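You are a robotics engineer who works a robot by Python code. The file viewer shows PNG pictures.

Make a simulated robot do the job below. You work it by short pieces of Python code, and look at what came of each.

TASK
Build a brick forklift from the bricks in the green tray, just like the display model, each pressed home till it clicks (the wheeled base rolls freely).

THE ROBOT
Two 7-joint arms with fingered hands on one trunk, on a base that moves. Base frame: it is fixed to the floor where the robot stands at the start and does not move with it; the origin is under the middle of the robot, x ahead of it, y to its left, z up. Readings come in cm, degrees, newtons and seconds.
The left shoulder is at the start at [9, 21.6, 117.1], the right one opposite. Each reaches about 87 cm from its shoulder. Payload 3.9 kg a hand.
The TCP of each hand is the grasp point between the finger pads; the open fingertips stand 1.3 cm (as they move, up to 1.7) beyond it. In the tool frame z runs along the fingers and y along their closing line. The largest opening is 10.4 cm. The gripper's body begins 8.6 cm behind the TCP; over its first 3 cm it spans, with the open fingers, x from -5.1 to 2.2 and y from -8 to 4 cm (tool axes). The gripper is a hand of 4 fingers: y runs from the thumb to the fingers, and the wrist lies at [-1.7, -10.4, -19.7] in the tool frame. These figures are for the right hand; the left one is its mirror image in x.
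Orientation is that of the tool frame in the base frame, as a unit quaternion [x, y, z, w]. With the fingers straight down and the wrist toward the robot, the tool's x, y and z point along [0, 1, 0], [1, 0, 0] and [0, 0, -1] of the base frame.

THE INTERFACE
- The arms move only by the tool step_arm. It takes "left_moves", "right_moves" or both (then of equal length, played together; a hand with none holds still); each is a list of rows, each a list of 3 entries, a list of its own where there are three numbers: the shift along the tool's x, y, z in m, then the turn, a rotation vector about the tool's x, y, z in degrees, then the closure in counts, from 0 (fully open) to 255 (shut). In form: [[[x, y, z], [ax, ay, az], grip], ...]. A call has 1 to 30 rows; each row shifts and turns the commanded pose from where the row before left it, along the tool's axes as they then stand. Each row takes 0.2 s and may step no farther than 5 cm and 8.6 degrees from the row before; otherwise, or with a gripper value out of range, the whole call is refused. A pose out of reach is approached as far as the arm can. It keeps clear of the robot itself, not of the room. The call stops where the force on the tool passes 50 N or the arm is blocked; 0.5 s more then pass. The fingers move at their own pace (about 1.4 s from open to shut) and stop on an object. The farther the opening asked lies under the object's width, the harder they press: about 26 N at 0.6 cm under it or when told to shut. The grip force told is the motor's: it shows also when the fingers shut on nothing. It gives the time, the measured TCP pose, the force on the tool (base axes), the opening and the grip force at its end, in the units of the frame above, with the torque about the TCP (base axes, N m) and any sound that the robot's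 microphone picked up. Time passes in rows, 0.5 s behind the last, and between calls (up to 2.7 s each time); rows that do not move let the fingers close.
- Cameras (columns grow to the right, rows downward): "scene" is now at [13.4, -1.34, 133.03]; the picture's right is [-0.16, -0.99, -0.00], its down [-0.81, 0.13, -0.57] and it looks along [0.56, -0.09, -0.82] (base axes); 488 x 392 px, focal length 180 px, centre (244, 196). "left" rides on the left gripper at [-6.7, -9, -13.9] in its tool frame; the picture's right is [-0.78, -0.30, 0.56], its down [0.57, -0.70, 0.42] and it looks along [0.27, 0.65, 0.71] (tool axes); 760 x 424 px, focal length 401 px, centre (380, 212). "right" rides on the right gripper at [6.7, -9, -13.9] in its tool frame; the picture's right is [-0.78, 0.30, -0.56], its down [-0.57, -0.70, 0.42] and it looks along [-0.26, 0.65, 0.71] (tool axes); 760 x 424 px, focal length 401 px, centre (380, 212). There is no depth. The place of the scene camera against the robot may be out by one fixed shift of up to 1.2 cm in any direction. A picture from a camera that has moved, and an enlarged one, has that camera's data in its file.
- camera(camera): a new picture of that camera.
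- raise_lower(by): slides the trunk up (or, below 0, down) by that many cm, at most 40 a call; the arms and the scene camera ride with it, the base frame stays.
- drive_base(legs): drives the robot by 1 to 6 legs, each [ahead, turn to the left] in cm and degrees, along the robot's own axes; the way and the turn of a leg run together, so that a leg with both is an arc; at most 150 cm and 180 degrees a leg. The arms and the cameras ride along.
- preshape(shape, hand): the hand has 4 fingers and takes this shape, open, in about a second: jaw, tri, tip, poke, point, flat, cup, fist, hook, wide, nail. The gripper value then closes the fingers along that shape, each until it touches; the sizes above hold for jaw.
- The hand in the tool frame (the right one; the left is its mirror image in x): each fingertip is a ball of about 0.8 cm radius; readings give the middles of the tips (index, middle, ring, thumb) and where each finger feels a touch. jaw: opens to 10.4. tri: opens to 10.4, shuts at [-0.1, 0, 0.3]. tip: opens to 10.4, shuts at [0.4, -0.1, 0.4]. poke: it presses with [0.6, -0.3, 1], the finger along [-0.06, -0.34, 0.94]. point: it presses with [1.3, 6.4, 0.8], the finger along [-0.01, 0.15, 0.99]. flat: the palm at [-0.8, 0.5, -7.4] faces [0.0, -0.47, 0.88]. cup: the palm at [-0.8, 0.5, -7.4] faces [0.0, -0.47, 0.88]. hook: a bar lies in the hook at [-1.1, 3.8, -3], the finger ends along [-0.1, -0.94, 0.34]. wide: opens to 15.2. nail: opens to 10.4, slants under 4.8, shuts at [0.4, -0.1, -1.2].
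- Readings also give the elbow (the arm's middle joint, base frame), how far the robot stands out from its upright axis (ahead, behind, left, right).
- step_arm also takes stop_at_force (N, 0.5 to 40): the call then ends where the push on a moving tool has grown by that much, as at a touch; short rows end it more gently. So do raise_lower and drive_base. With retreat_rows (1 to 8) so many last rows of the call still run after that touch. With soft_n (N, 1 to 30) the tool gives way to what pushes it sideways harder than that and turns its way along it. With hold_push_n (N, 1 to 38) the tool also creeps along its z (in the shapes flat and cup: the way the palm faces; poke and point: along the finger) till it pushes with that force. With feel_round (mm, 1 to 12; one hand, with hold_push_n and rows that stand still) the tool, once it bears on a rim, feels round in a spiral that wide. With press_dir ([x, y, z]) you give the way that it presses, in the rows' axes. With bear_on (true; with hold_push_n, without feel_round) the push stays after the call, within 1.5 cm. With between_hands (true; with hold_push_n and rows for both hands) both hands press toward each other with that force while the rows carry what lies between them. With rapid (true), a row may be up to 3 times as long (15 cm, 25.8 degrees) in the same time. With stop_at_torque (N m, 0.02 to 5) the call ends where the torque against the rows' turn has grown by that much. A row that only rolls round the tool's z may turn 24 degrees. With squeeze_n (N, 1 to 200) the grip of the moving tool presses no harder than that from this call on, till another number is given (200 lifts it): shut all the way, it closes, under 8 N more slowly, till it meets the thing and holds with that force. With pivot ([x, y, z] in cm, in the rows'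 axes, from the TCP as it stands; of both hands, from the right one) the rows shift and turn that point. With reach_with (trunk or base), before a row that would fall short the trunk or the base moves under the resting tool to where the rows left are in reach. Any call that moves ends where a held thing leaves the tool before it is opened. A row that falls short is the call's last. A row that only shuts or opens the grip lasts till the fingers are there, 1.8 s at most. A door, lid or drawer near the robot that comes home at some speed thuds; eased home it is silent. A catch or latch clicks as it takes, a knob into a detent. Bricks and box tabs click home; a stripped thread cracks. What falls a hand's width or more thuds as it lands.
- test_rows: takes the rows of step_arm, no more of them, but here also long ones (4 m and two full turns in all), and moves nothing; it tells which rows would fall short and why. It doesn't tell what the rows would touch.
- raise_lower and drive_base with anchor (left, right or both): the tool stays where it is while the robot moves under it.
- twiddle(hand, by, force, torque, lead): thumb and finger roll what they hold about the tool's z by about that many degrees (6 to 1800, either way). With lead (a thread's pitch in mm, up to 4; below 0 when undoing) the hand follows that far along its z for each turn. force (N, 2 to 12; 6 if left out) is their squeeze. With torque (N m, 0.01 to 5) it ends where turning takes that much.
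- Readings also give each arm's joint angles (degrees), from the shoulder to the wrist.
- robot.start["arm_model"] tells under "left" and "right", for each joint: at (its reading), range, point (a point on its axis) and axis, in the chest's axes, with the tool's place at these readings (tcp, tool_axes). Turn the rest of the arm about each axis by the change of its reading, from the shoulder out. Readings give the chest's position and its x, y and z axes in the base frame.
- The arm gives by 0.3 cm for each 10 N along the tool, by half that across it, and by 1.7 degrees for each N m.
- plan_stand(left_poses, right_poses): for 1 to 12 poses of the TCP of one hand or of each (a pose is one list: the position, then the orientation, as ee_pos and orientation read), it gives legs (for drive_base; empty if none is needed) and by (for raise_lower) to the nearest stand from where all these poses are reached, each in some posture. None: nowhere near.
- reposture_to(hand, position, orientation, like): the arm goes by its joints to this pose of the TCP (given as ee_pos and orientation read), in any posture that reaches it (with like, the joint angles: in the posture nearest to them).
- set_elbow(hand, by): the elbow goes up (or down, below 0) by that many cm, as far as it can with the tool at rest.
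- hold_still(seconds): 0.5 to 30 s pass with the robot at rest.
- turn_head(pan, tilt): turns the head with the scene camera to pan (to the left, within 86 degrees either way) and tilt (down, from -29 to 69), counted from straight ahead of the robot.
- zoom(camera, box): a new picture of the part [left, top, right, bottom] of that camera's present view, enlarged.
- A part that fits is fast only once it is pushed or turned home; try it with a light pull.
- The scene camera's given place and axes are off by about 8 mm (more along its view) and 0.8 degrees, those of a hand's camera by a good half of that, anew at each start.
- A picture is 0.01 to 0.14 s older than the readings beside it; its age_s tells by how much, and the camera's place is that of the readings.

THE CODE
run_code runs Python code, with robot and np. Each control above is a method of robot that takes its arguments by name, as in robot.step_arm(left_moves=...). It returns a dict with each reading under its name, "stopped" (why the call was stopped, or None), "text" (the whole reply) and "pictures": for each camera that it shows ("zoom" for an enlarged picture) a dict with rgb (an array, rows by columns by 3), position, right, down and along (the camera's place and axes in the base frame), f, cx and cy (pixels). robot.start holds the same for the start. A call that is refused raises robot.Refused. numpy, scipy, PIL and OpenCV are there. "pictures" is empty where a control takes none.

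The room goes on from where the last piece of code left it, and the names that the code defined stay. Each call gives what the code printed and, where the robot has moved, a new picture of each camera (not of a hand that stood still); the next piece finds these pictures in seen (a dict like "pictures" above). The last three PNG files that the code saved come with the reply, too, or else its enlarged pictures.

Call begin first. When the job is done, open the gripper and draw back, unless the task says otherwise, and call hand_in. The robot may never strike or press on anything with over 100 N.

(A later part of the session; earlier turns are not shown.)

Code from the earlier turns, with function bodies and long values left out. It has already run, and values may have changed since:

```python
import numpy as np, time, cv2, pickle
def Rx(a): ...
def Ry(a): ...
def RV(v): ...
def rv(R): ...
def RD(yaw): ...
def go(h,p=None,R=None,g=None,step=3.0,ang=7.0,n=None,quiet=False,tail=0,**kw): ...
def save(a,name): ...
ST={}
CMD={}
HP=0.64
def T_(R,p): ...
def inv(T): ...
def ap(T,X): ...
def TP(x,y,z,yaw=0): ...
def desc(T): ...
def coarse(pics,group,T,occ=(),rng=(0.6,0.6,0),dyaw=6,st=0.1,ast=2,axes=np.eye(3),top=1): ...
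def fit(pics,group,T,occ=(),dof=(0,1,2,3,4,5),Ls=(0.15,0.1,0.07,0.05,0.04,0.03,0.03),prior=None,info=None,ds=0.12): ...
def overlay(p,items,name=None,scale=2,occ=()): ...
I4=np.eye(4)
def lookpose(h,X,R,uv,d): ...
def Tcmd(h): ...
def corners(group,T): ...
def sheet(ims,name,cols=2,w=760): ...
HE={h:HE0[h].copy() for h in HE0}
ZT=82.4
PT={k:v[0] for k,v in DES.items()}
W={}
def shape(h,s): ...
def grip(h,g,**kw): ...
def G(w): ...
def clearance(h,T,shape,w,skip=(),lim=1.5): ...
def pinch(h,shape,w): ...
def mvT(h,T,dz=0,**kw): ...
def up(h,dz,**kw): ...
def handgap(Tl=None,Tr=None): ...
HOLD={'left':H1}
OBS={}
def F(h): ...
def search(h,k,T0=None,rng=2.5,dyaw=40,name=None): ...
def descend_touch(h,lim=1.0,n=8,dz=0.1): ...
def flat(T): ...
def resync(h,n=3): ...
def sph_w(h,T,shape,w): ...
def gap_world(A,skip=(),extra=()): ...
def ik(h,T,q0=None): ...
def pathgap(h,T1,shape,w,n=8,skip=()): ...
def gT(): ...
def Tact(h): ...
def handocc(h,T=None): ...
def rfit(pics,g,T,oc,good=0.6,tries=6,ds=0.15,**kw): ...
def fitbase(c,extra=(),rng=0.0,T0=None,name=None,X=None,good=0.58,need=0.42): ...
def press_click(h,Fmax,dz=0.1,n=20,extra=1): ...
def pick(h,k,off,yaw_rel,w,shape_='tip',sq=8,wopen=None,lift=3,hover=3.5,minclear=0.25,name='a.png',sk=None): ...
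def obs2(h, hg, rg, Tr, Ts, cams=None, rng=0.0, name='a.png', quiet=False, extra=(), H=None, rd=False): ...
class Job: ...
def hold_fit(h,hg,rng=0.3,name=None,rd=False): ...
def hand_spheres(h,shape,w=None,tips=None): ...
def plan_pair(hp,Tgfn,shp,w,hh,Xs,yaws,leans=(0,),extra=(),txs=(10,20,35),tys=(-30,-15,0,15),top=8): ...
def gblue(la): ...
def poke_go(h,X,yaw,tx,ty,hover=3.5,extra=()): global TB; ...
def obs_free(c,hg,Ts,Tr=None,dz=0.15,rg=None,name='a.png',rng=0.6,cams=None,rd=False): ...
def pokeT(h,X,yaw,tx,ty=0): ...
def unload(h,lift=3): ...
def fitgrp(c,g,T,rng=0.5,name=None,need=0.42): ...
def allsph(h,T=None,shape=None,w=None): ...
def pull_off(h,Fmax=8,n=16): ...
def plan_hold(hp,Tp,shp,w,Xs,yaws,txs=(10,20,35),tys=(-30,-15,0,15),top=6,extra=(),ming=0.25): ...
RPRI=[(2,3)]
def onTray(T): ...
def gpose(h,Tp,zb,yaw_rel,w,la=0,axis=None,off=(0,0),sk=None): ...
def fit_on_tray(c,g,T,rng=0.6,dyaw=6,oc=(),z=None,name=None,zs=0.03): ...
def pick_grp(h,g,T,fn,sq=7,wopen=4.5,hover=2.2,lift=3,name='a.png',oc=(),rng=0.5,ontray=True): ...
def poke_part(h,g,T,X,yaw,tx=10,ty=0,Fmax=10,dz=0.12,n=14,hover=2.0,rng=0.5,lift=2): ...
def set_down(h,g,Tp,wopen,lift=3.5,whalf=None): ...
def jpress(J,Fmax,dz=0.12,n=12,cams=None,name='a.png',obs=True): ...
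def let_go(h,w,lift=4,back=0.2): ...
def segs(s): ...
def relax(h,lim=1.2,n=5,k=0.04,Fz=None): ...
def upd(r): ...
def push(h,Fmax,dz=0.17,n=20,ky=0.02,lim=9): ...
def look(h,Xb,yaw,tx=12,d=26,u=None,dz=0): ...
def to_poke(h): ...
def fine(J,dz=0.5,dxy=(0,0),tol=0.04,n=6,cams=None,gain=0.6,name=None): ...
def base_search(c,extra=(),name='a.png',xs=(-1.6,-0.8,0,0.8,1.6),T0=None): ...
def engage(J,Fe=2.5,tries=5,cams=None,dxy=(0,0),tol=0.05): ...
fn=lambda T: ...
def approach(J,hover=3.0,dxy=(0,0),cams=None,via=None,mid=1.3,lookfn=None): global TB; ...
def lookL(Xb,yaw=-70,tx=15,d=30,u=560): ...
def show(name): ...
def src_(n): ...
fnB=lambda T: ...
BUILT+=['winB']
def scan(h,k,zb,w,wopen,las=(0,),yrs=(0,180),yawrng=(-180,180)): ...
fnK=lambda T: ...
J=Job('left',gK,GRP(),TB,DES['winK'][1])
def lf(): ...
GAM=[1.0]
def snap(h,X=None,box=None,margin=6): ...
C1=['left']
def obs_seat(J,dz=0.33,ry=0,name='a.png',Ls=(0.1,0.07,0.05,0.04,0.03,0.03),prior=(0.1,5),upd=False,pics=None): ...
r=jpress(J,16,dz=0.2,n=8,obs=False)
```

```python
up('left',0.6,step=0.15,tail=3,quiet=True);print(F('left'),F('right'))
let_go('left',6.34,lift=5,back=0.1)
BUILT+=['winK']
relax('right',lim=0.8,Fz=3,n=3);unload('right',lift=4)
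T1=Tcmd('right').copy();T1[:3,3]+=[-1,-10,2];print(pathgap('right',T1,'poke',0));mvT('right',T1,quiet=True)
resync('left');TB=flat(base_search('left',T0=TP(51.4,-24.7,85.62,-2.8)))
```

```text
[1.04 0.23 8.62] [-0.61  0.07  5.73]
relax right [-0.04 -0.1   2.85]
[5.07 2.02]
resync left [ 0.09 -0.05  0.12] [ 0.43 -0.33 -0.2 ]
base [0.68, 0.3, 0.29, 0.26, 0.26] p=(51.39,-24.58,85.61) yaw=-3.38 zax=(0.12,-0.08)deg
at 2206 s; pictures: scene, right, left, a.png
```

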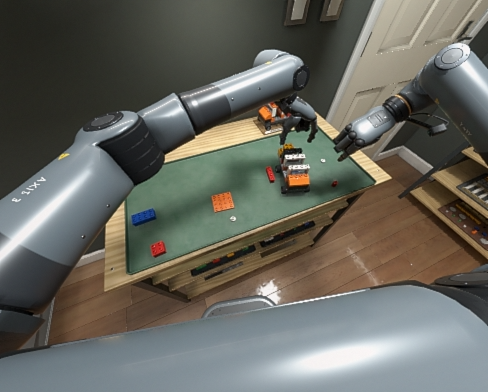

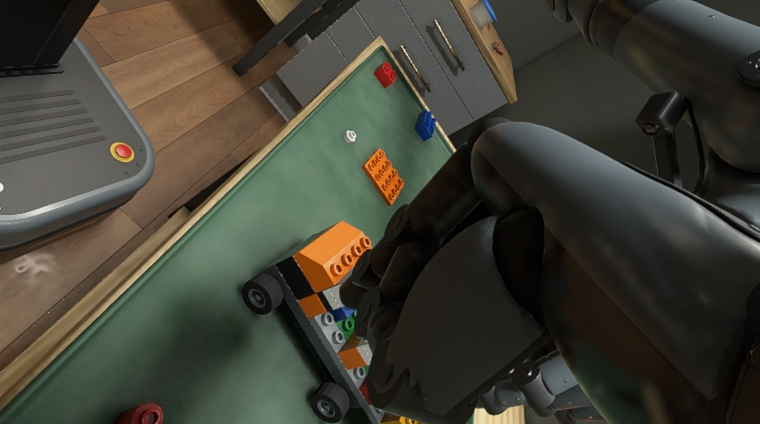

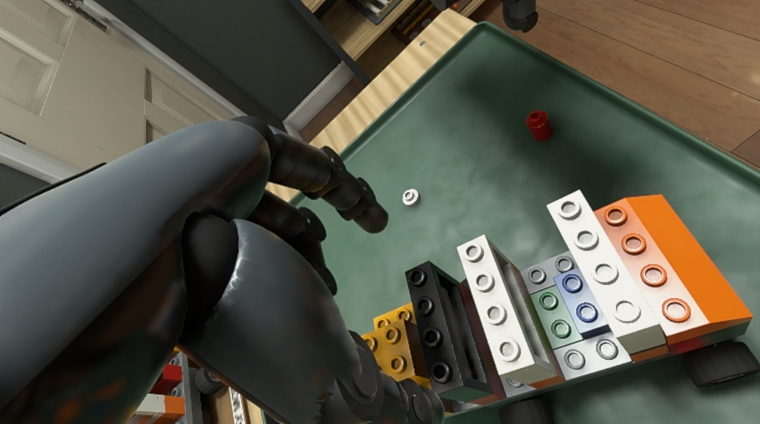

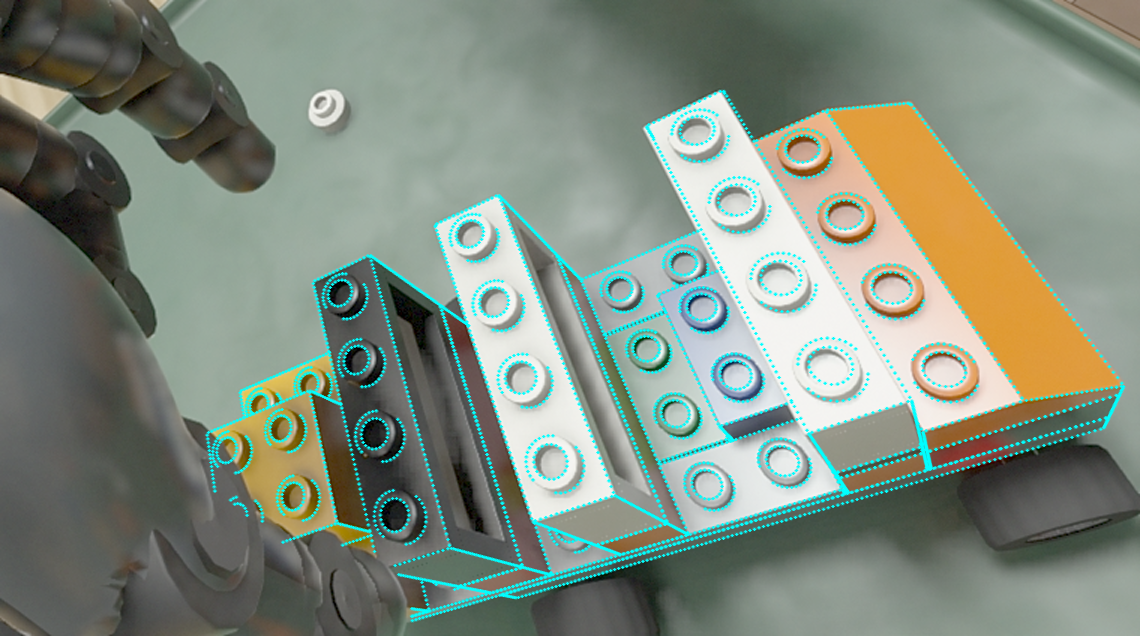

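```python
GAM[0]=1.0
src_('pinch');src_('st');src_('recover');src_('hand_spheres');src_('shape');src_('handocc')
W['roof']=W['roof']@TP(0,0,0,90);print(desc(W['roof']))
for h in ('left','right'):
    for nm,X in [('lampA',W['lampA'][:3,3]),('rA',ap(W['roof'],[2.4,-2.4,0.64])),('rB',ap(W['roof'],[2.4,2.4,0.64])),('bc',ap(W['roof'],[-2.4,-0.8,2])),('cart',ap(TB,[-2.4,-0.8,8.4]))]:
        out=[]
        for yaw in range(-90,121,15):
            e,m=ik(h,T_(RD(yaw),X+[0,0,1.2]))[1:]
            if e<0.3: out.append(f'{yaw}:{m:.0f}')
        print(h,nm,np.round(X,1),' '.join(out))
```

```text
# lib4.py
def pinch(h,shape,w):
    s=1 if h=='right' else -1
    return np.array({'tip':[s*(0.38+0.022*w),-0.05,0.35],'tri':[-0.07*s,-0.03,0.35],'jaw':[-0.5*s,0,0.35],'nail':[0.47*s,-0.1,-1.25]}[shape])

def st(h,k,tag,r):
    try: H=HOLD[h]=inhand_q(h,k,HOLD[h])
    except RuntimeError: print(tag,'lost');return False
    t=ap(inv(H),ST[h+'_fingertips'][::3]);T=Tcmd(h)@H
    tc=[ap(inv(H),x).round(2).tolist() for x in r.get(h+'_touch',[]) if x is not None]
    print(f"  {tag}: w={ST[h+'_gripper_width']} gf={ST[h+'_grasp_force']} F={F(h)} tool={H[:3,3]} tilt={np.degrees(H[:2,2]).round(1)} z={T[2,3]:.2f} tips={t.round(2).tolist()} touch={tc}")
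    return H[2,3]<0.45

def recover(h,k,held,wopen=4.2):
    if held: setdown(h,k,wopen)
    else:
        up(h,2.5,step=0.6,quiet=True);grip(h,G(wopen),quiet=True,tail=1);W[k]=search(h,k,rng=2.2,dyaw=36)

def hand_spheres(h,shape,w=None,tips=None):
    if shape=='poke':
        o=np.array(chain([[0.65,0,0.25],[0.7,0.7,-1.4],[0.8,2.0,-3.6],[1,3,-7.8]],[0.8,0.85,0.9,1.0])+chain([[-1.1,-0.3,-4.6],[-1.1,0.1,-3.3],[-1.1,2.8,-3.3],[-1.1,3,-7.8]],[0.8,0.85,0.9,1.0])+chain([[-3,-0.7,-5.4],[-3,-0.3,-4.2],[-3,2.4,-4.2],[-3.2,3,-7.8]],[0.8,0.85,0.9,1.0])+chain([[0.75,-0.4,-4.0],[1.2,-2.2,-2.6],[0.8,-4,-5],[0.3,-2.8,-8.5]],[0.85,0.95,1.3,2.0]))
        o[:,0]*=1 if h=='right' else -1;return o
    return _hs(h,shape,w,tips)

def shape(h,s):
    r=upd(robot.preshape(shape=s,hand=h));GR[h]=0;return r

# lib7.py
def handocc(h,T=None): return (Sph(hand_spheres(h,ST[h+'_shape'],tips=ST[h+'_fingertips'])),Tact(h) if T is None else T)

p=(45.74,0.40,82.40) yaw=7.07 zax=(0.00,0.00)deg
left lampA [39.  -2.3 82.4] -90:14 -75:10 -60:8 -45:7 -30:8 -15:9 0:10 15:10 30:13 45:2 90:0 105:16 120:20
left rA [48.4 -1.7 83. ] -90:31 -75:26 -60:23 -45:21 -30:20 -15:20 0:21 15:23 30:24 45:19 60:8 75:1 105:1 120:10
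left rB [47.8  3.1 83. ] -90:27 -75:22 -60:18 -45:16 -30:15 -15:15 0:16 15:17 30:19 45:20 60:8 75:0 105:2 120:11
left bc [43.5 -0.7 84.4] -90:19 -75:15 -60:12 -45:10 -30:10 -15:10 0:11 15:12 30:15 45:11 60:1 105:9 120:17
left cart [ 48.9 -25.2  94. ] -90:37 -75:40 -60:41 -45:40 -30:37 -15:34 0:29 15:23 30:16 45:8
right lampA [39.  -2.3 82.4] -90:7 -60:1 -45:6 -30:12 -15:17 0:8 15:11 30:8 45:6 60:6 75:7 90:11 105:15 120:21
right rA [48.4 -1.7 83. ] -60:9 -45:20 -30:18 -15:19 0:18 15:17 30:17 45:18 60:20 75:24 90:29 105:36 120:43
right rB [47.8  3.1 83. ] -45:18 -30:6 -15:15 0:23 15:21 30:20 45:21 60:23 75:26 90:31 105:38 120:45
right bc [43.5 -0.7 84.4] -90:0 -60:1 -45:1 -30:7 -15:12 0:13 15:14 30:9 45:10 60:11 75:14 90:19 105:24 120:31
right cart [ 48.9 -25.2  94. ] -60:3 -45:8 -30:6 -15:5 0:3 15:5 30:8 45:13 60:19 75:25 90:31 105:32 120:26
at 2206 s; pictures: none, as the robot has not moved
```

```python
h='left'
fnL=lambda T,yaw=-70,z=0.86: T_(RD(yaw),T[:3,3]+[0,0,z]-RD(yaw)@pinch(h,'tip',1.58))
T1=Tcmd(h).copy();T1[:3,3]+=[-4,12,2];print(pathgap(h,T1,'tip',7.5));mvT(h,T1,quiet=True)
T2=TP(0,0,5)@fnL(W['lampA']);print(pathgap(h,T2,'tip',3));mvT(h,T2,quiet=True,tail=2,g=G(2.8))
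resync(h)
W['lampA']=search(h,'lampA',rng=1.0,name='a.png')
print(ST['left_fingertips'],ST['left_gripper_width'])
```

```text
[7.76 2.48]
[15.79  4.37]
resync left [-0.13  0.09 -0.02] [-0.27  0.19 -0.04]
locate lampA p=(38.89,-2.10,82.30) yaw=0.76 zax=(0.00,0.00)deg {'n': 121, 'inl': 0.91, 'rms': 0.0109, 'sd': [0.058, 0.037, 0.131]}
[[-0.93, 2.14, 0.39], [1.12, -0.26, -4.66], [3.01, -0.69, -5.42], [-0.02, -2.25, 0.32]] 2.95
at 2212 s; pictures: scene, left, a.png
```

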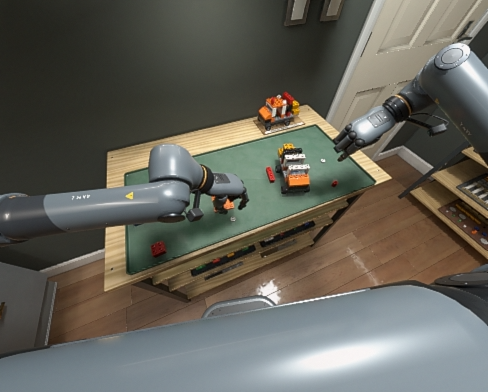

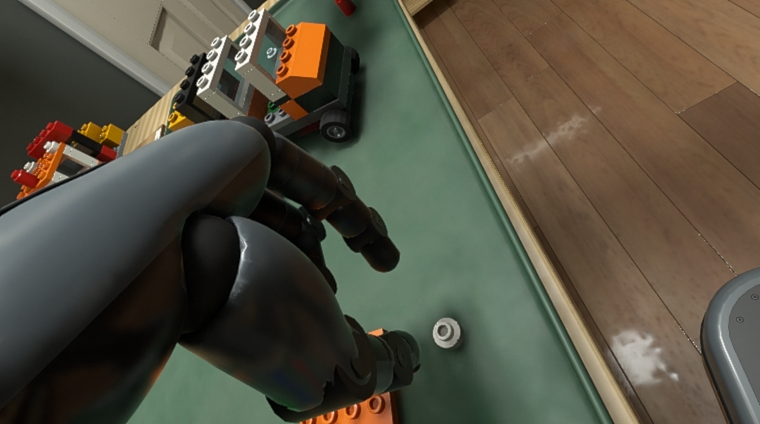

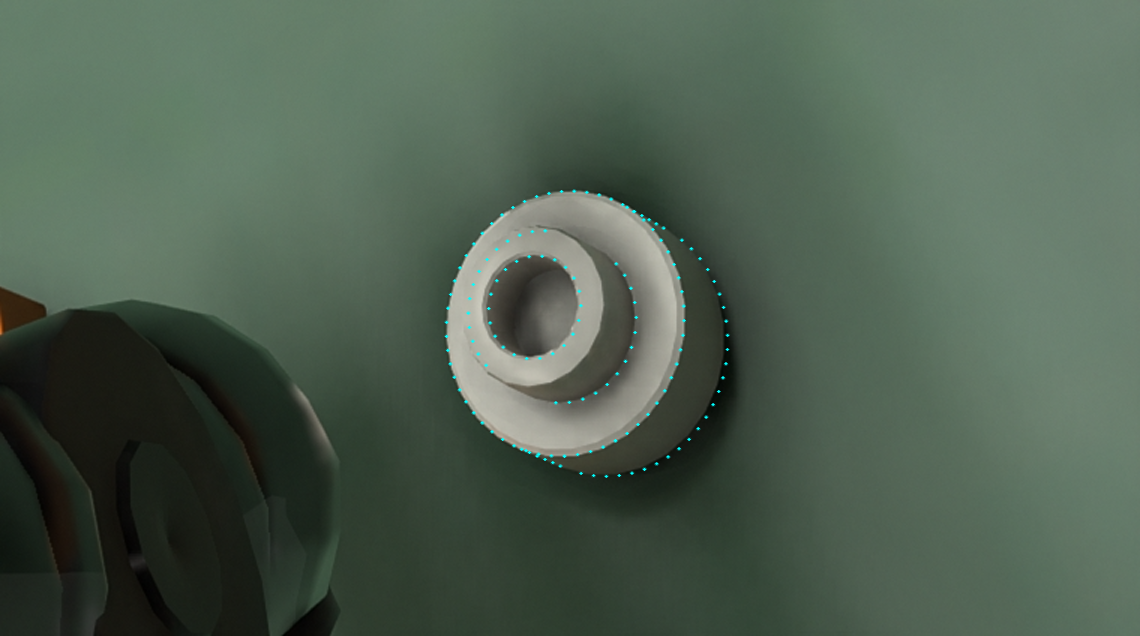

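```python
def lookW(h,X,yaw,tx=12,d=26,u=None,v=230):
    R=RD(yaw)@Rx(-tx);return T_(R,lookpose(h,np.asarray(X,float),R,((200 if h=='right' else 560) if u is None else u,v),d))
Tl=fnL(W['lampA'])
for yaw,tx,d in [(90,20,26),(105,25,26),(120,25,26),(120,35,24),(135,30,24)]:
    T=lookW('right',W['lampA'][:3,3]+[2,0,0.5],yaw,tx,d);print(yaw,tx,np.round(T[:3,3],1),handgap(Tl,T),np.round(ik('right',T)[1:],1),round(gap_world(sph_w('right',T,'poke',0)),1),np.round((T@HE['right'])[:3,3],1))
```

```text
90 20 [48.8 -7.9 90.1] 3.9 [ 0.  28.5] 6.7 [ 42.2 -21.  100.6]
105 25 [50.2 -6.2 89.6] 4.6 [ 0.  37.3] 3.9 [ 47.4 -21.4  98.9]
120 25 [51.  -3.7 89.6] 4.8 [ 0. 28.] 4.4 [ 52.2 -19.1  98.9]
120 35 [50.5 -3.1 87.5] 4.8 [ 0.  24.1] -0.1 [ 52.5 -19.8  94.2]
135 30 [50.2 -0.3 87.9] 4.5 [ 0. 17.] 3.6 [ 55.9 -15.4  96. ]
at 2212 s; pictures: none, as the robot has not moved
```

```python
TLK=lookW('right',W['lampA'][:3,3]+[2,0,0.5],90,20,26)
T1=Tcmd('right').copy();T1[2,3]=101;mvT('right',T1,quiet=True)
T2=TLK.copy();T2[2,3]=100;pg=pathgap('right',T2,'poke',0);print(pg);assert pg.min()>2;mvT('right',T2,quiet=True)
pg=pathgap('right',TLK,'poke',0);print(pg);assert pg.min()>2;mvT('right',TLK,quiet=True,tail=2);resync('right')
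gL=[(PT['lampA'],I4)]
def loc_round(c,k,T,rng=0.4,z=None,name=None):
    g=[(PT[k],I4)];T=TP(T[0,3],T[1,3],ZT-0.03 if z is None else z)
    q=snap(c,corners(g,T),margin=14);oc=[handocc(c,Tcmd(c))]
    if rng: T=coarse([q],g,T,oc,rng=(rng,rng,0),dyaw=0)
    inf={};T=fit([q],g,T,oc,dof=(0,1),Ls=(0.15,0.1,0.07,0.05,0.04,0.03,0.03),info=inf,ds=0.08)
    print('round',c,desc(T),inf['inl'],inf['n'])
    if name: overlay(q,[(g,T)],name,scale=1,occ=oc)
    return T
mvT(h,fnL(W['lampA']),1.2,quiet=True,tail=2,step=1)
W['lampA']=loc_round(h,'lampA',W['lampA'])
mvT(h,fnL(W['lampA']),0.3,quiet=True,tail=2,step=0.4)
W['lampA']=loc_round(h,'lampA',W['lampA'],name='a.png')
mvT(h,fnL(W['lampA']),0.15,quiet=True,tail=2,step=0.4)
descend_touch(h,lim=0.6,n=8,dz=0.07);print(CMD[h][0],ST['left_touch'])
q=snap('right',corners(gL,W['lampA']),margin=40);save(q['rgb'],'b.png')
```

```text
[4.44 7.11]
[3.82 6.71]
resync right [0.02 0.04 0.04] [ 0.04 -0.03 -0.04]
round left p=(38.89,-2.30,82.37) yaw=0.00 zax=(0.00,0.00)deg 0.9 184
round left p=(38.98,-2.41,82.37) yaw=0.00 zax=(0.00,0.00)deg 0.88 184
touch after 1 F [-0.6   2.68  4.96] M [0.04, 0.08, -0.01] {}
[39.38 -2.31 83.66] [[-1.34, 2.54, 1.41], None, None, [-0.46, -2.67, 1.45]]
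at 2224 s; pictures: scene, right, left, a.png, b.png
```

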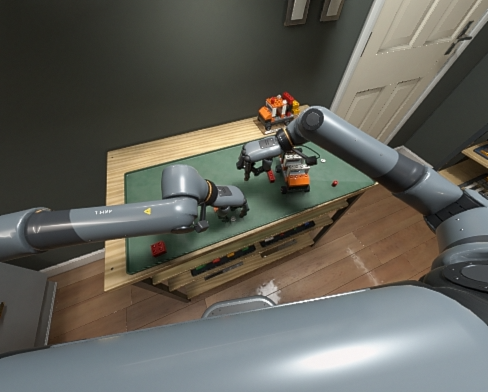

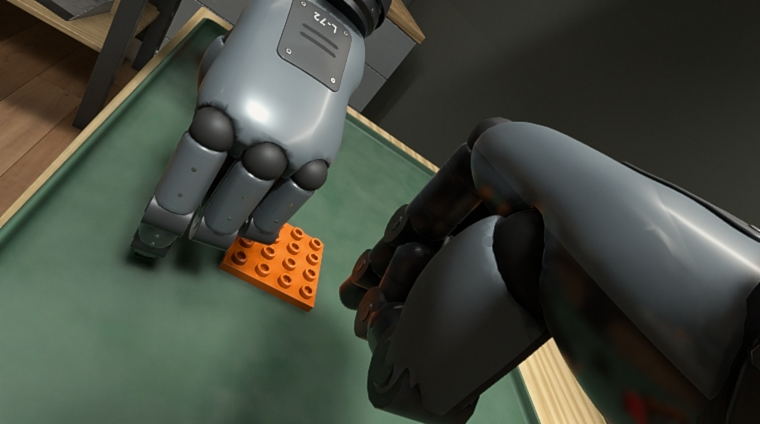

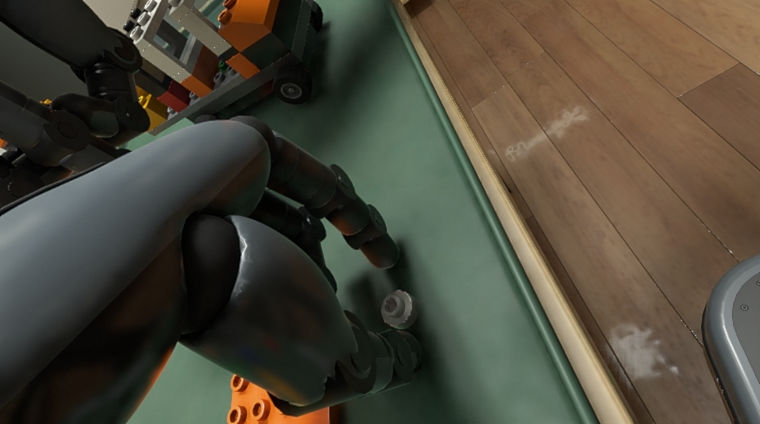

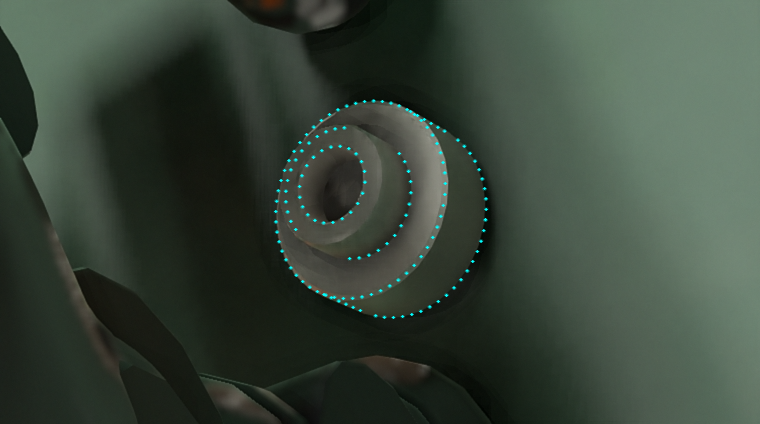

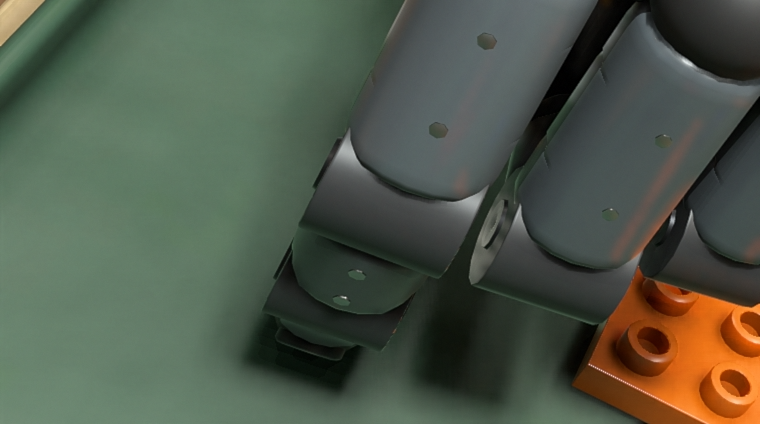

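```python
up(h,3.5,step=0.6,quiet=True,tail=1)
shape(h,'nail');grip(h,G(2.6),tail=3,quiet=True);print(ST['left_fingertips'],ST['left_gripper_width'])
src_('inhand_q');src_('setdown');src_('_hs')
```

```text
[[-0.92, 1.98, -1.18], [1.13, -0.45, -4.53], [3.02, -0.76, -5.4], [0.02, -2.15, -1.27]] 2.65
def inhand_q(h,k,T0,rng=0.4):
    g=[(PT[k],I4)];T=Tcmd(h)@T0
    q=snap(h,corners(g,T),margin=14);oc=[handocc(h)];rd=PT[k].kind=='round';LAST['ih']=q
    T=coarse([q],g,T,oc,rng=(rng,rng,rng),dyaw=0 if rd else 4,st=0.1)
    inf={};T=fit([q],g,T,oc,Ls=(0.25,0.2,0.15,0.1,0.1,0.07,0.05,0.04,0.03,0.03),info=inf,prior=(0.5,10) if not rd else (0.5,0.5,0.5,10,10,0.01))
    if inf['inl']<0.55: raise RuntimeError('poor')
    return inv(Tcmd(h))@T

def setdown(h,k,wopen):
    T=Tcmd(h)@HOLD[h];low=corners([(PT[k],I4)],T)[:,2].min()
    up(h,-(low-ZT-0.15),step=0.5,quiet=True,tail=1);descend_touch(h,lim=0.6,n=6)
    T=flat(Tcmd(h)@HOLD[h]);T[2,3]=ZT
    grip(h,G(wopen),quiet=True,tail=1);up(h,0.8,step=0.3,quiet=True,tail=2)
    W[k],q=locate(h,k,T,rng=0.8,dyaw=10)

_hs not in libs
at 2229 s; pictures: scene, left
```

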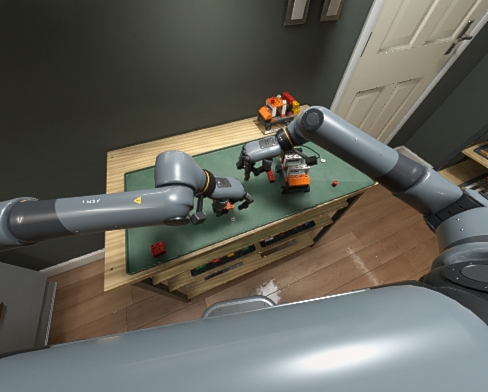

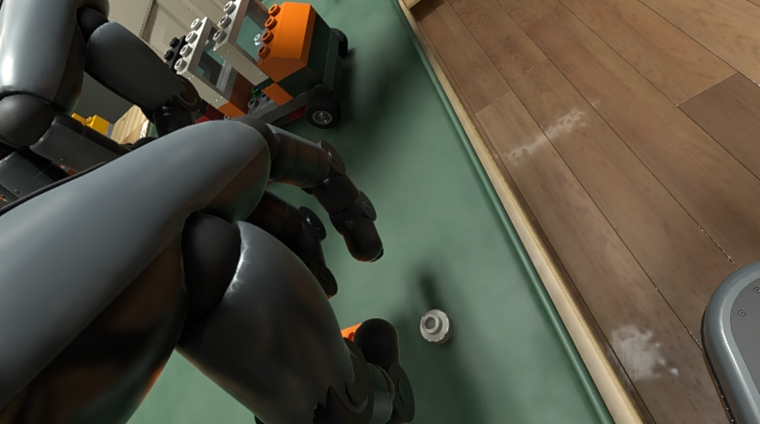

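```python
def nailR(h,T,yaw,z=0.0,w=1.58):
    s=1 if h=='right' else -1;R=RD(yaw)
    return T_(R,T[:3,3]+[0,0,z]-R@np.array([s*(0.42+0.015*w),-0.08,-0.38]))
Tg=nailR(h,W['lampA'],-5);print(clearance(h,Tg,'nail',2.6,skip=('lampA',)),handgap(Tg,None),pathgap(h,TP(0,0,3)@Tg,'nail',2.6))
mvT(h,Tg,3,quiet=True,tail=1);mvT(h,Tg,1.2,quiet=True,tail=2,step=0.8)
W['lampA']=loc_round(h,'lampA',W['lampA'])
mvT(h,nailR(h,W['lampA'],-5),0.4,quiet=True,tail=2,step=0.4)
W['lampA']=loc_round(h,'lampA',W['lampA'],name='a.png')
mvT(h,nailR(h,W['lampA'],-5),0.25,quiet=True,tail=2,step=0.4)
descend_touch(h,lim=0.6,n=8,dz=0.07);print(CMD[h][0],ST['left_touch'])
q=snap('right',corners(gL,W['lampA']),margin=25);save(q['rgb'],'b.png')
```

```text
{'roof': -0.16, 'tray': -0.01} 5.5 [3.7  2.44]
round left p=(39.02,-2.11,82.37) yaw=0.00 zax=(0.00,0.00)deg 0.86 155
round left p=(39.01,-2.03,82.37) yaw=0.00 zax=(0.00,0.00)deg 0.81 175
touch after 1 F [-0.42 -0.07  2.18] M [-0.04, -0.08, -0.02] {}
[39.13 -1.59 82.17] [[-0.97, 3.73, -0.88], None, None, None]
at 2236 s; pictures: scene, left, a.png, b.png
```

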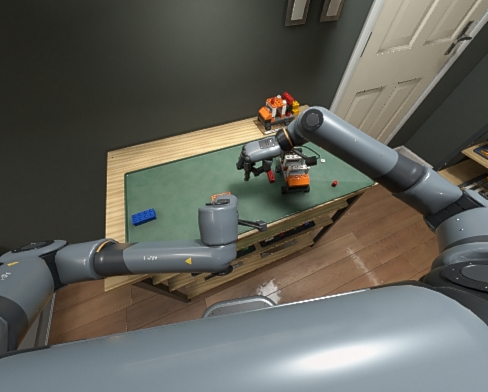

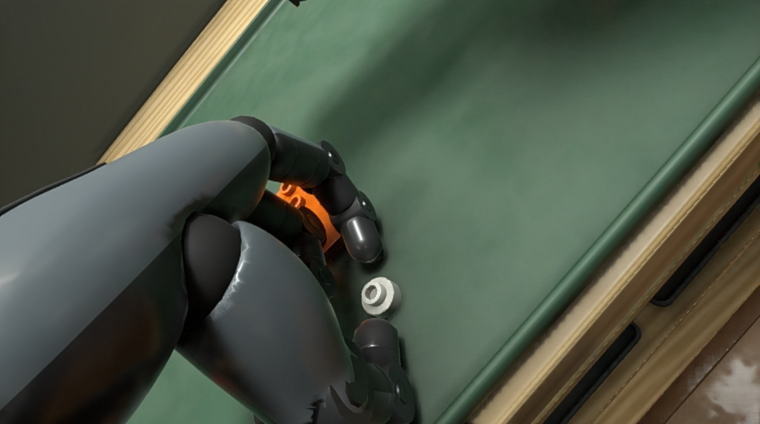

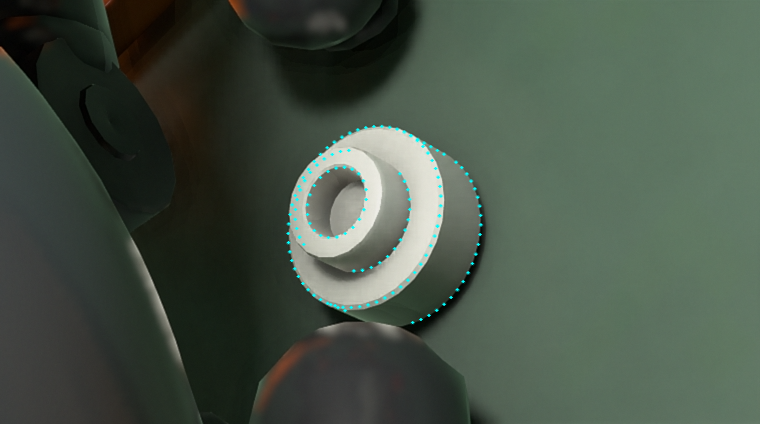

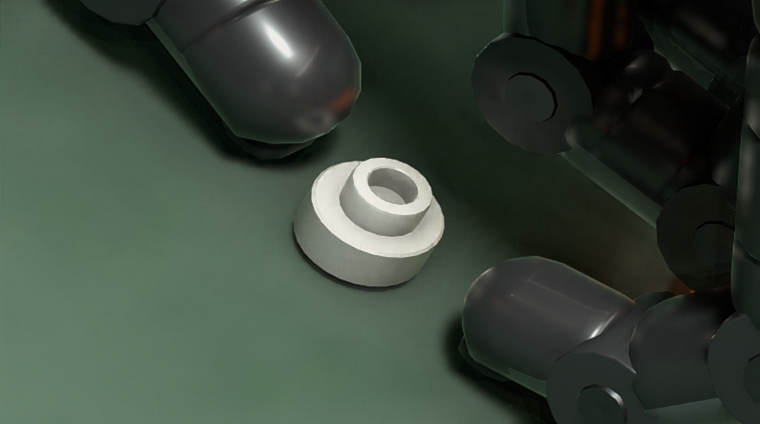

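```python
up(h,1.8,step=0.5,quiet=True,tail=1)
YW=-50
Tg=nailR(h,W['lampA'],YW);c=clearance(h,Tg,'nail',2.6,skip=('lampA',));print(c,handgap(Tg,None));assert c.get('roof',9)>0.4
mvT(h,Tg,1.8,quiet=True,tail=1);mvT(h,Tg,1.0,quiet=True,tail=2,step=0.8)
W['lampA']=loc_round(h,'lampA',W['lampA'])
mvT(h,nailR(h,W['lampA'],YW),0.4,quiet=True,tail=2,step=0.4)
W['lampA']=loc_round(h,'lampA',W['lampA'],name='a.png')
mvT(h,nailR(h,W['lampA'],YW),0.25,quiet=True,tail=2,step=0.4)
descend_touch(h,lim=0.6,n=8,dz=0.07);print(CMD[h][0],ST['left_touch'])
q=snap('right',corners(gL,W['lampA']),margin=25);save(q['rgb'],'b.png')
```

```text
{'tray': -0.01} 4.5
round left p=(38.94,-2.21,82.37) yaw=0.00 zax=(0.00,0.00)deg 0.89 184
round left p=(39.03,-2.27,82.37) yaw=0.00 zax=(0.00,0.00)deg 0.78 184
touch after 2 F [-0.26  0.24  1.68] M [0.0, -0.02, 0.0] {}
[39.42 -2.04 82.1 ] [None, None, None, [-0.63, -1.71, -0.38]]
at 2243 s; pictures: scene, left, a.png, b.png
```

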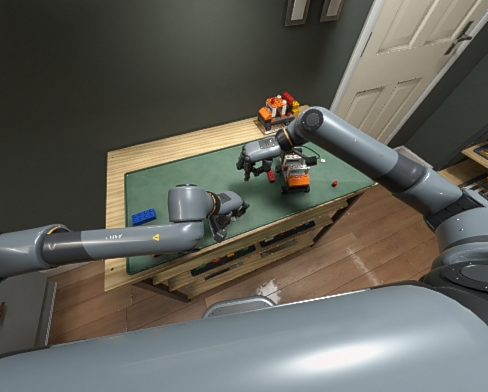

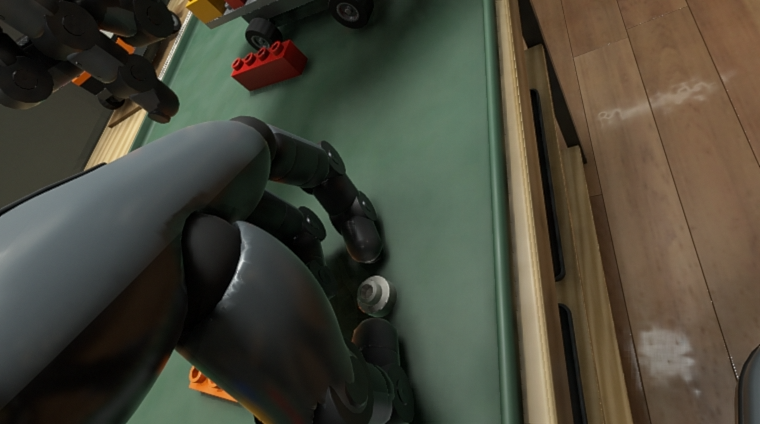

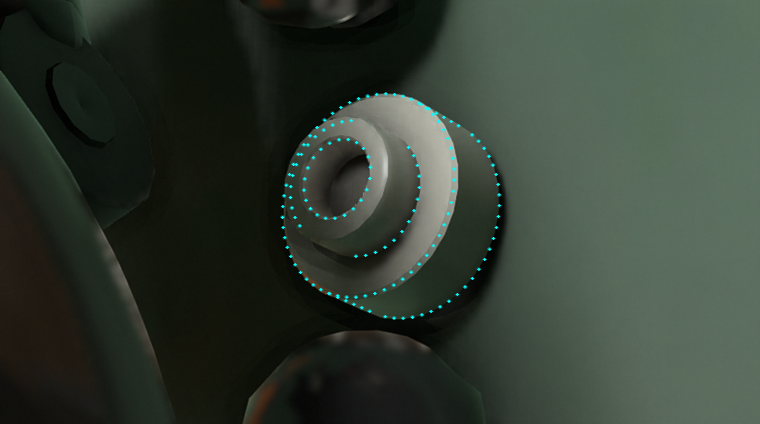

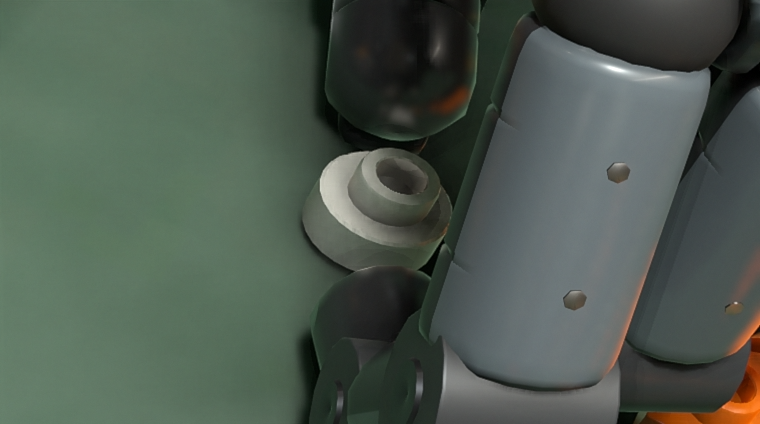

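```python
HOLD[h]=inv(Tcmd(h))@W['lampA']
up(h,-0.06,tail=3,quiet=True);print(F(h),ST['left_touch'])
r=grip(h,255,squeeze_n=5,tail=4,quiet=True);print('w',ST['left_gripper_width'],ST['left_grasp_force'],F(h),ST['left_touch'],ST['left_fingertips'][::3])
q=snap('right',corners(gL,W['lampA']),margin=25);i1=q['rgb']
q=snap('left',corners(gL,W['lampA']),margin=25);i2=q['rgb']
r=up(h,0.8,step=0.4,tail=3,quiet=True);print('w',ST['left_gripper_width'],ST['left_grasp_force'],F(h),ST['left_touch'],r['stopped'])
q=snap('right',corners(gL,TP(0,0,0.5)@W['lampA']),margin=25);i3=q['rgb']
q=snap('left',corners(gL,TP(0,0,0.5)@W['lampA']),margin=25);i4=q['rgb']
sheet([i1,i2,i3,i4],'a.png')
```

```text
[-1.2   0.57  2.64] [None, None, None, [-0.46, -1.75, -0.5]]
w 1.2 5.2 [-0.52  0.19  2.03] [[-0.7, 0.51, -0.98], None, None, [-0.31, -1.05, -1.1]] [[-0.77, 1.15, -1.29], [-0.08, -1.65, -1.38]]
w 0.97 5.2 [-0.18 -0.08  0.16] [[-0.61, 0.5, -0.63], None, None, [-0.25, -1.11, -0.58]] None
at 2247 s; pictures: scene, left, a.png
```

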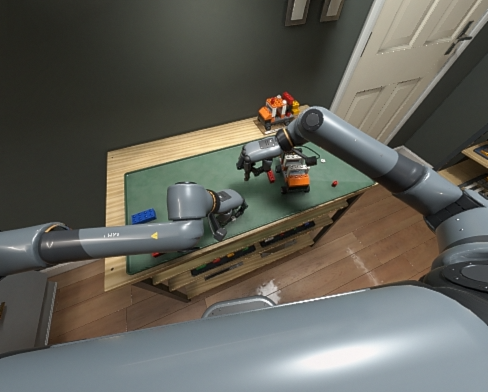

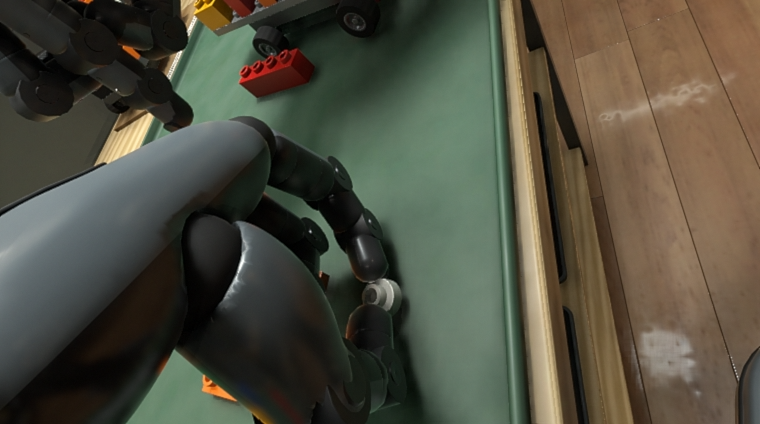

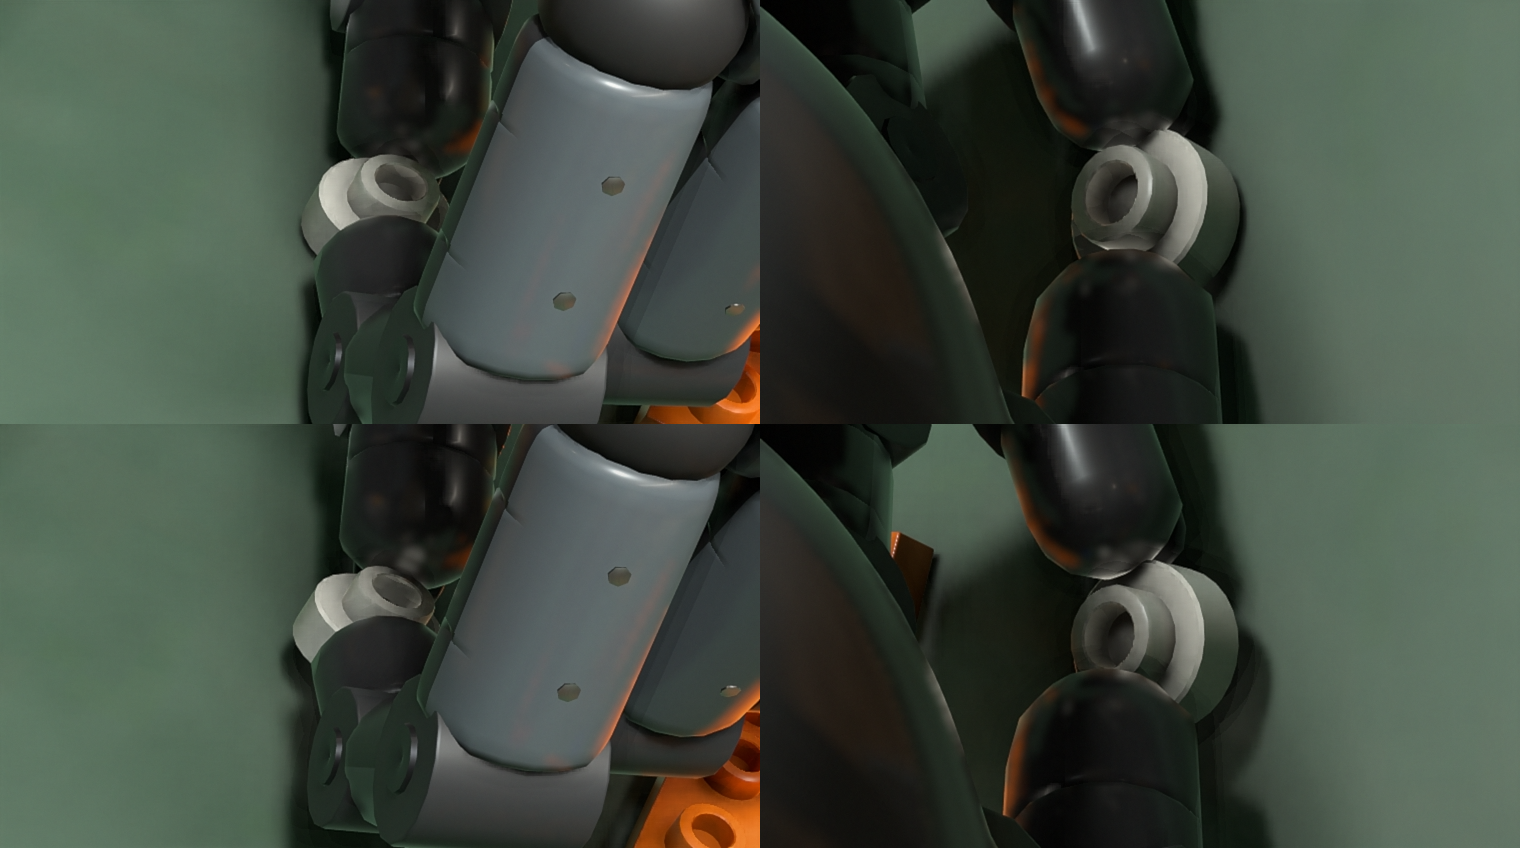

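```python
def hold_round(h,k,name=None,rng=0.3):
    g=[(PT[k],I4)];T=Tcmd(h)@HOLD[h];q=snap(h,corners(g,T),margin=12);oc=[handocc(h,Tcmd(h))];best=None
    for (rx,ry) in [(0,0),(8,0),(-8,0),(0,8),(0,-8),(0,16),(0,-16)]:
        c=ap(T,[0,0,0.45]);R=CMD[h][1];Rr=R@Rx(rx)@Ry(ry)@R.T;T0=T_(Rr@T[:3,:3],c+Rr@(T[:3,3]-c))
        T0=coarse([q],g,T0,oc,rng=(rng,rng,0),dyaw=0,st=0.05,axes=np.array([q['right'],q['down'],q['along']]))
        inf={};T1=fit([q],g,T0,oc,Ls=(0.12,0.1,0.07,0.05,0.04,0.03,0.03,0.02),info=inf,ds=0.06,prior=(0.15,0.15,0.15,20,20,0.01))
        if best is None or inf['inl']>best[0]: best=(inf['inl'],T1)
    T=best[1];H=inv(Tcmd(h))@T;print('hold',np.round(H[:3,3],2),'tilt(tool x,y)',np.round(np.degrees(H[:2,2]),1),'z',round(T[2,3],2),best[0],'w',ST[h+'_gripper_width'])
    if name: overlay(q,[(g,T)],name,scale=1.3,occ=oc)
    HOLD[h]=H;return T
HOLD[h]=TP(0,0,0.25)@HOLD[h]
hold_round(h,'lampA',name='a.png')
go(h,tail=10,quiet=True);print(ST['left_touch'],ST['left_gripper_width'])
hold_round(h,'lampA',name='b.png')
```

```text
hold [-0.47 -0.09 -0.03] tilt(tool x,y) [ 4.6 -7.4] z 82.87 0.86 w 0.97
[[-0.61, 0.53, -0.73], None, None, [-0.25, -1.01, -0.56]] 0.97
hold [-0.48 -0.1  -0.05] tilt(tool x,y) [ 4.6 -7.5] z 82.89 0.89 w 0.97
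at 2249 s; pictures: scene, a.png, b.png
```

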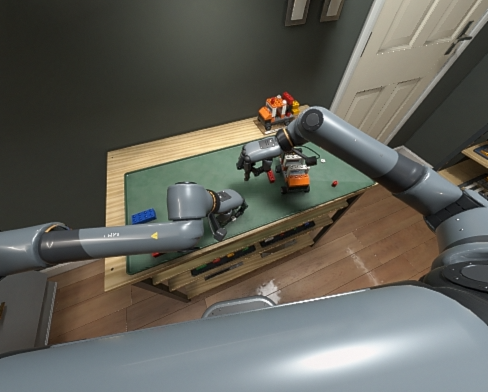

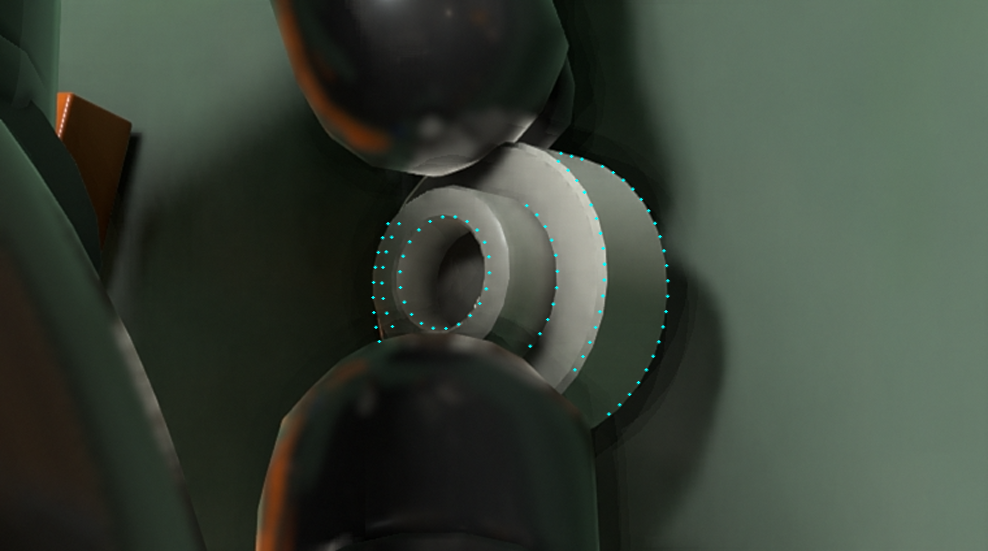

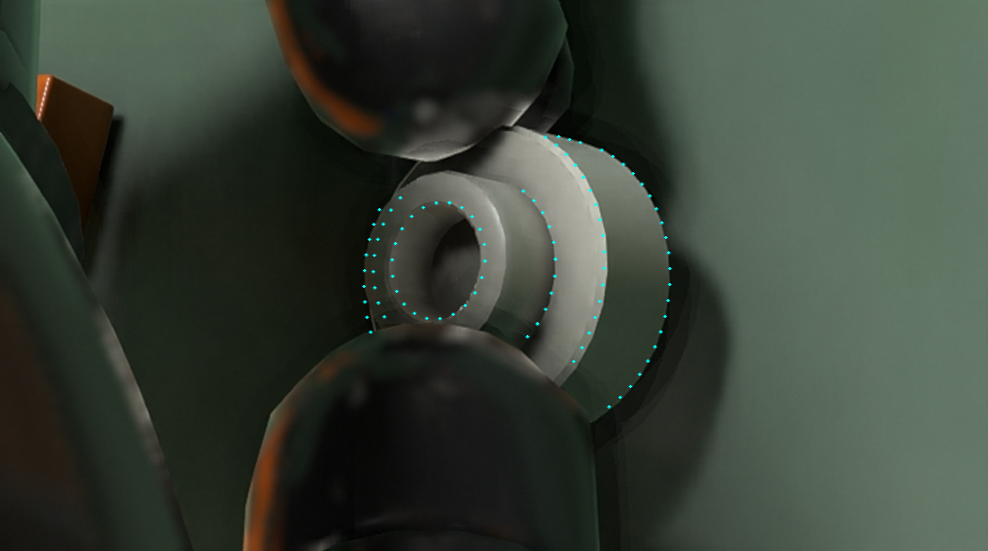

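```python
gR=[(PT['roof'],I4)];RPRI[0]=(2,2,0.15,0.05,0.05,10)
up(h,2.2,step=0.5,quiet=True,tail=1)
X=ap(W['roof'],[2.4,2.4,1.0])
TLK=lookW('right',X,72,20,26);print(np.round(TLK[:3,3],1),ik('right',TLK)[1:],pathgap('right',TLK,'poke',0))
mvT('right',TLK,quiet=True,tail=2);resync('right')
hold_round(h,'lampA')
J=Job(h,gL,gR,W['roof'],TP(2.4,2.4,HP),syms=(0,),rd=True)
def tgt_round(J,dz,yaw):
    # hand pose at about this yaw with the held round part upright over its seat
    H=HOLD[J.h];R=RD(yaw);a=R@H[:3,2];ax=np.cross(a,[0,0,1]);R=RV(np.degrees(np.arcsin(np.linalg.norm(ax)))*ax/max(np.linalg.norm(ax),1e-9))@R
    return T_(R,ap(J.Tr@J.Ts,[0,0,dz])-R@H[:3,3])
T=tgt_round(J,2.0,-40);print(desc(T),handgap(T,None),pathgap(h,T,'nail',1.0),clearance(h,tgt_round(J,0.3,-40),'nail',1.6,skip=('lampA',)))
mvT(h,T,step=1.2,ang=4,quiet=True,tail=2)
hold_round(h,'lampA',name='a.png')
```

```text
[53.6 -4.9 90.7] (0.0008767165092042825, 26.78311661543384) [4.2  7.17]
resync right [-0.07 -0.02  0.15] [ 0.21  0.14 -0.2 ]
hold [-0.47 -0.1  -0.04] tilt(tool x,y) [ 4.4 -6.4] z 85.08 0.88 w 0.96
p=(48.21,3.38,85.03) yaw=49.75 zax=(-2.05,7.51)deg 2.5 [2.48 1.79] {'roof': 0.12, 'tray': 1.08}
hold [-0.5  -0.12 -0.08] tilt(tool x,y) [ 5.3 -7.8] z 85.08 0.95 w 0.96
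at 2256 s; pictures: scene, right, left, a.png
```

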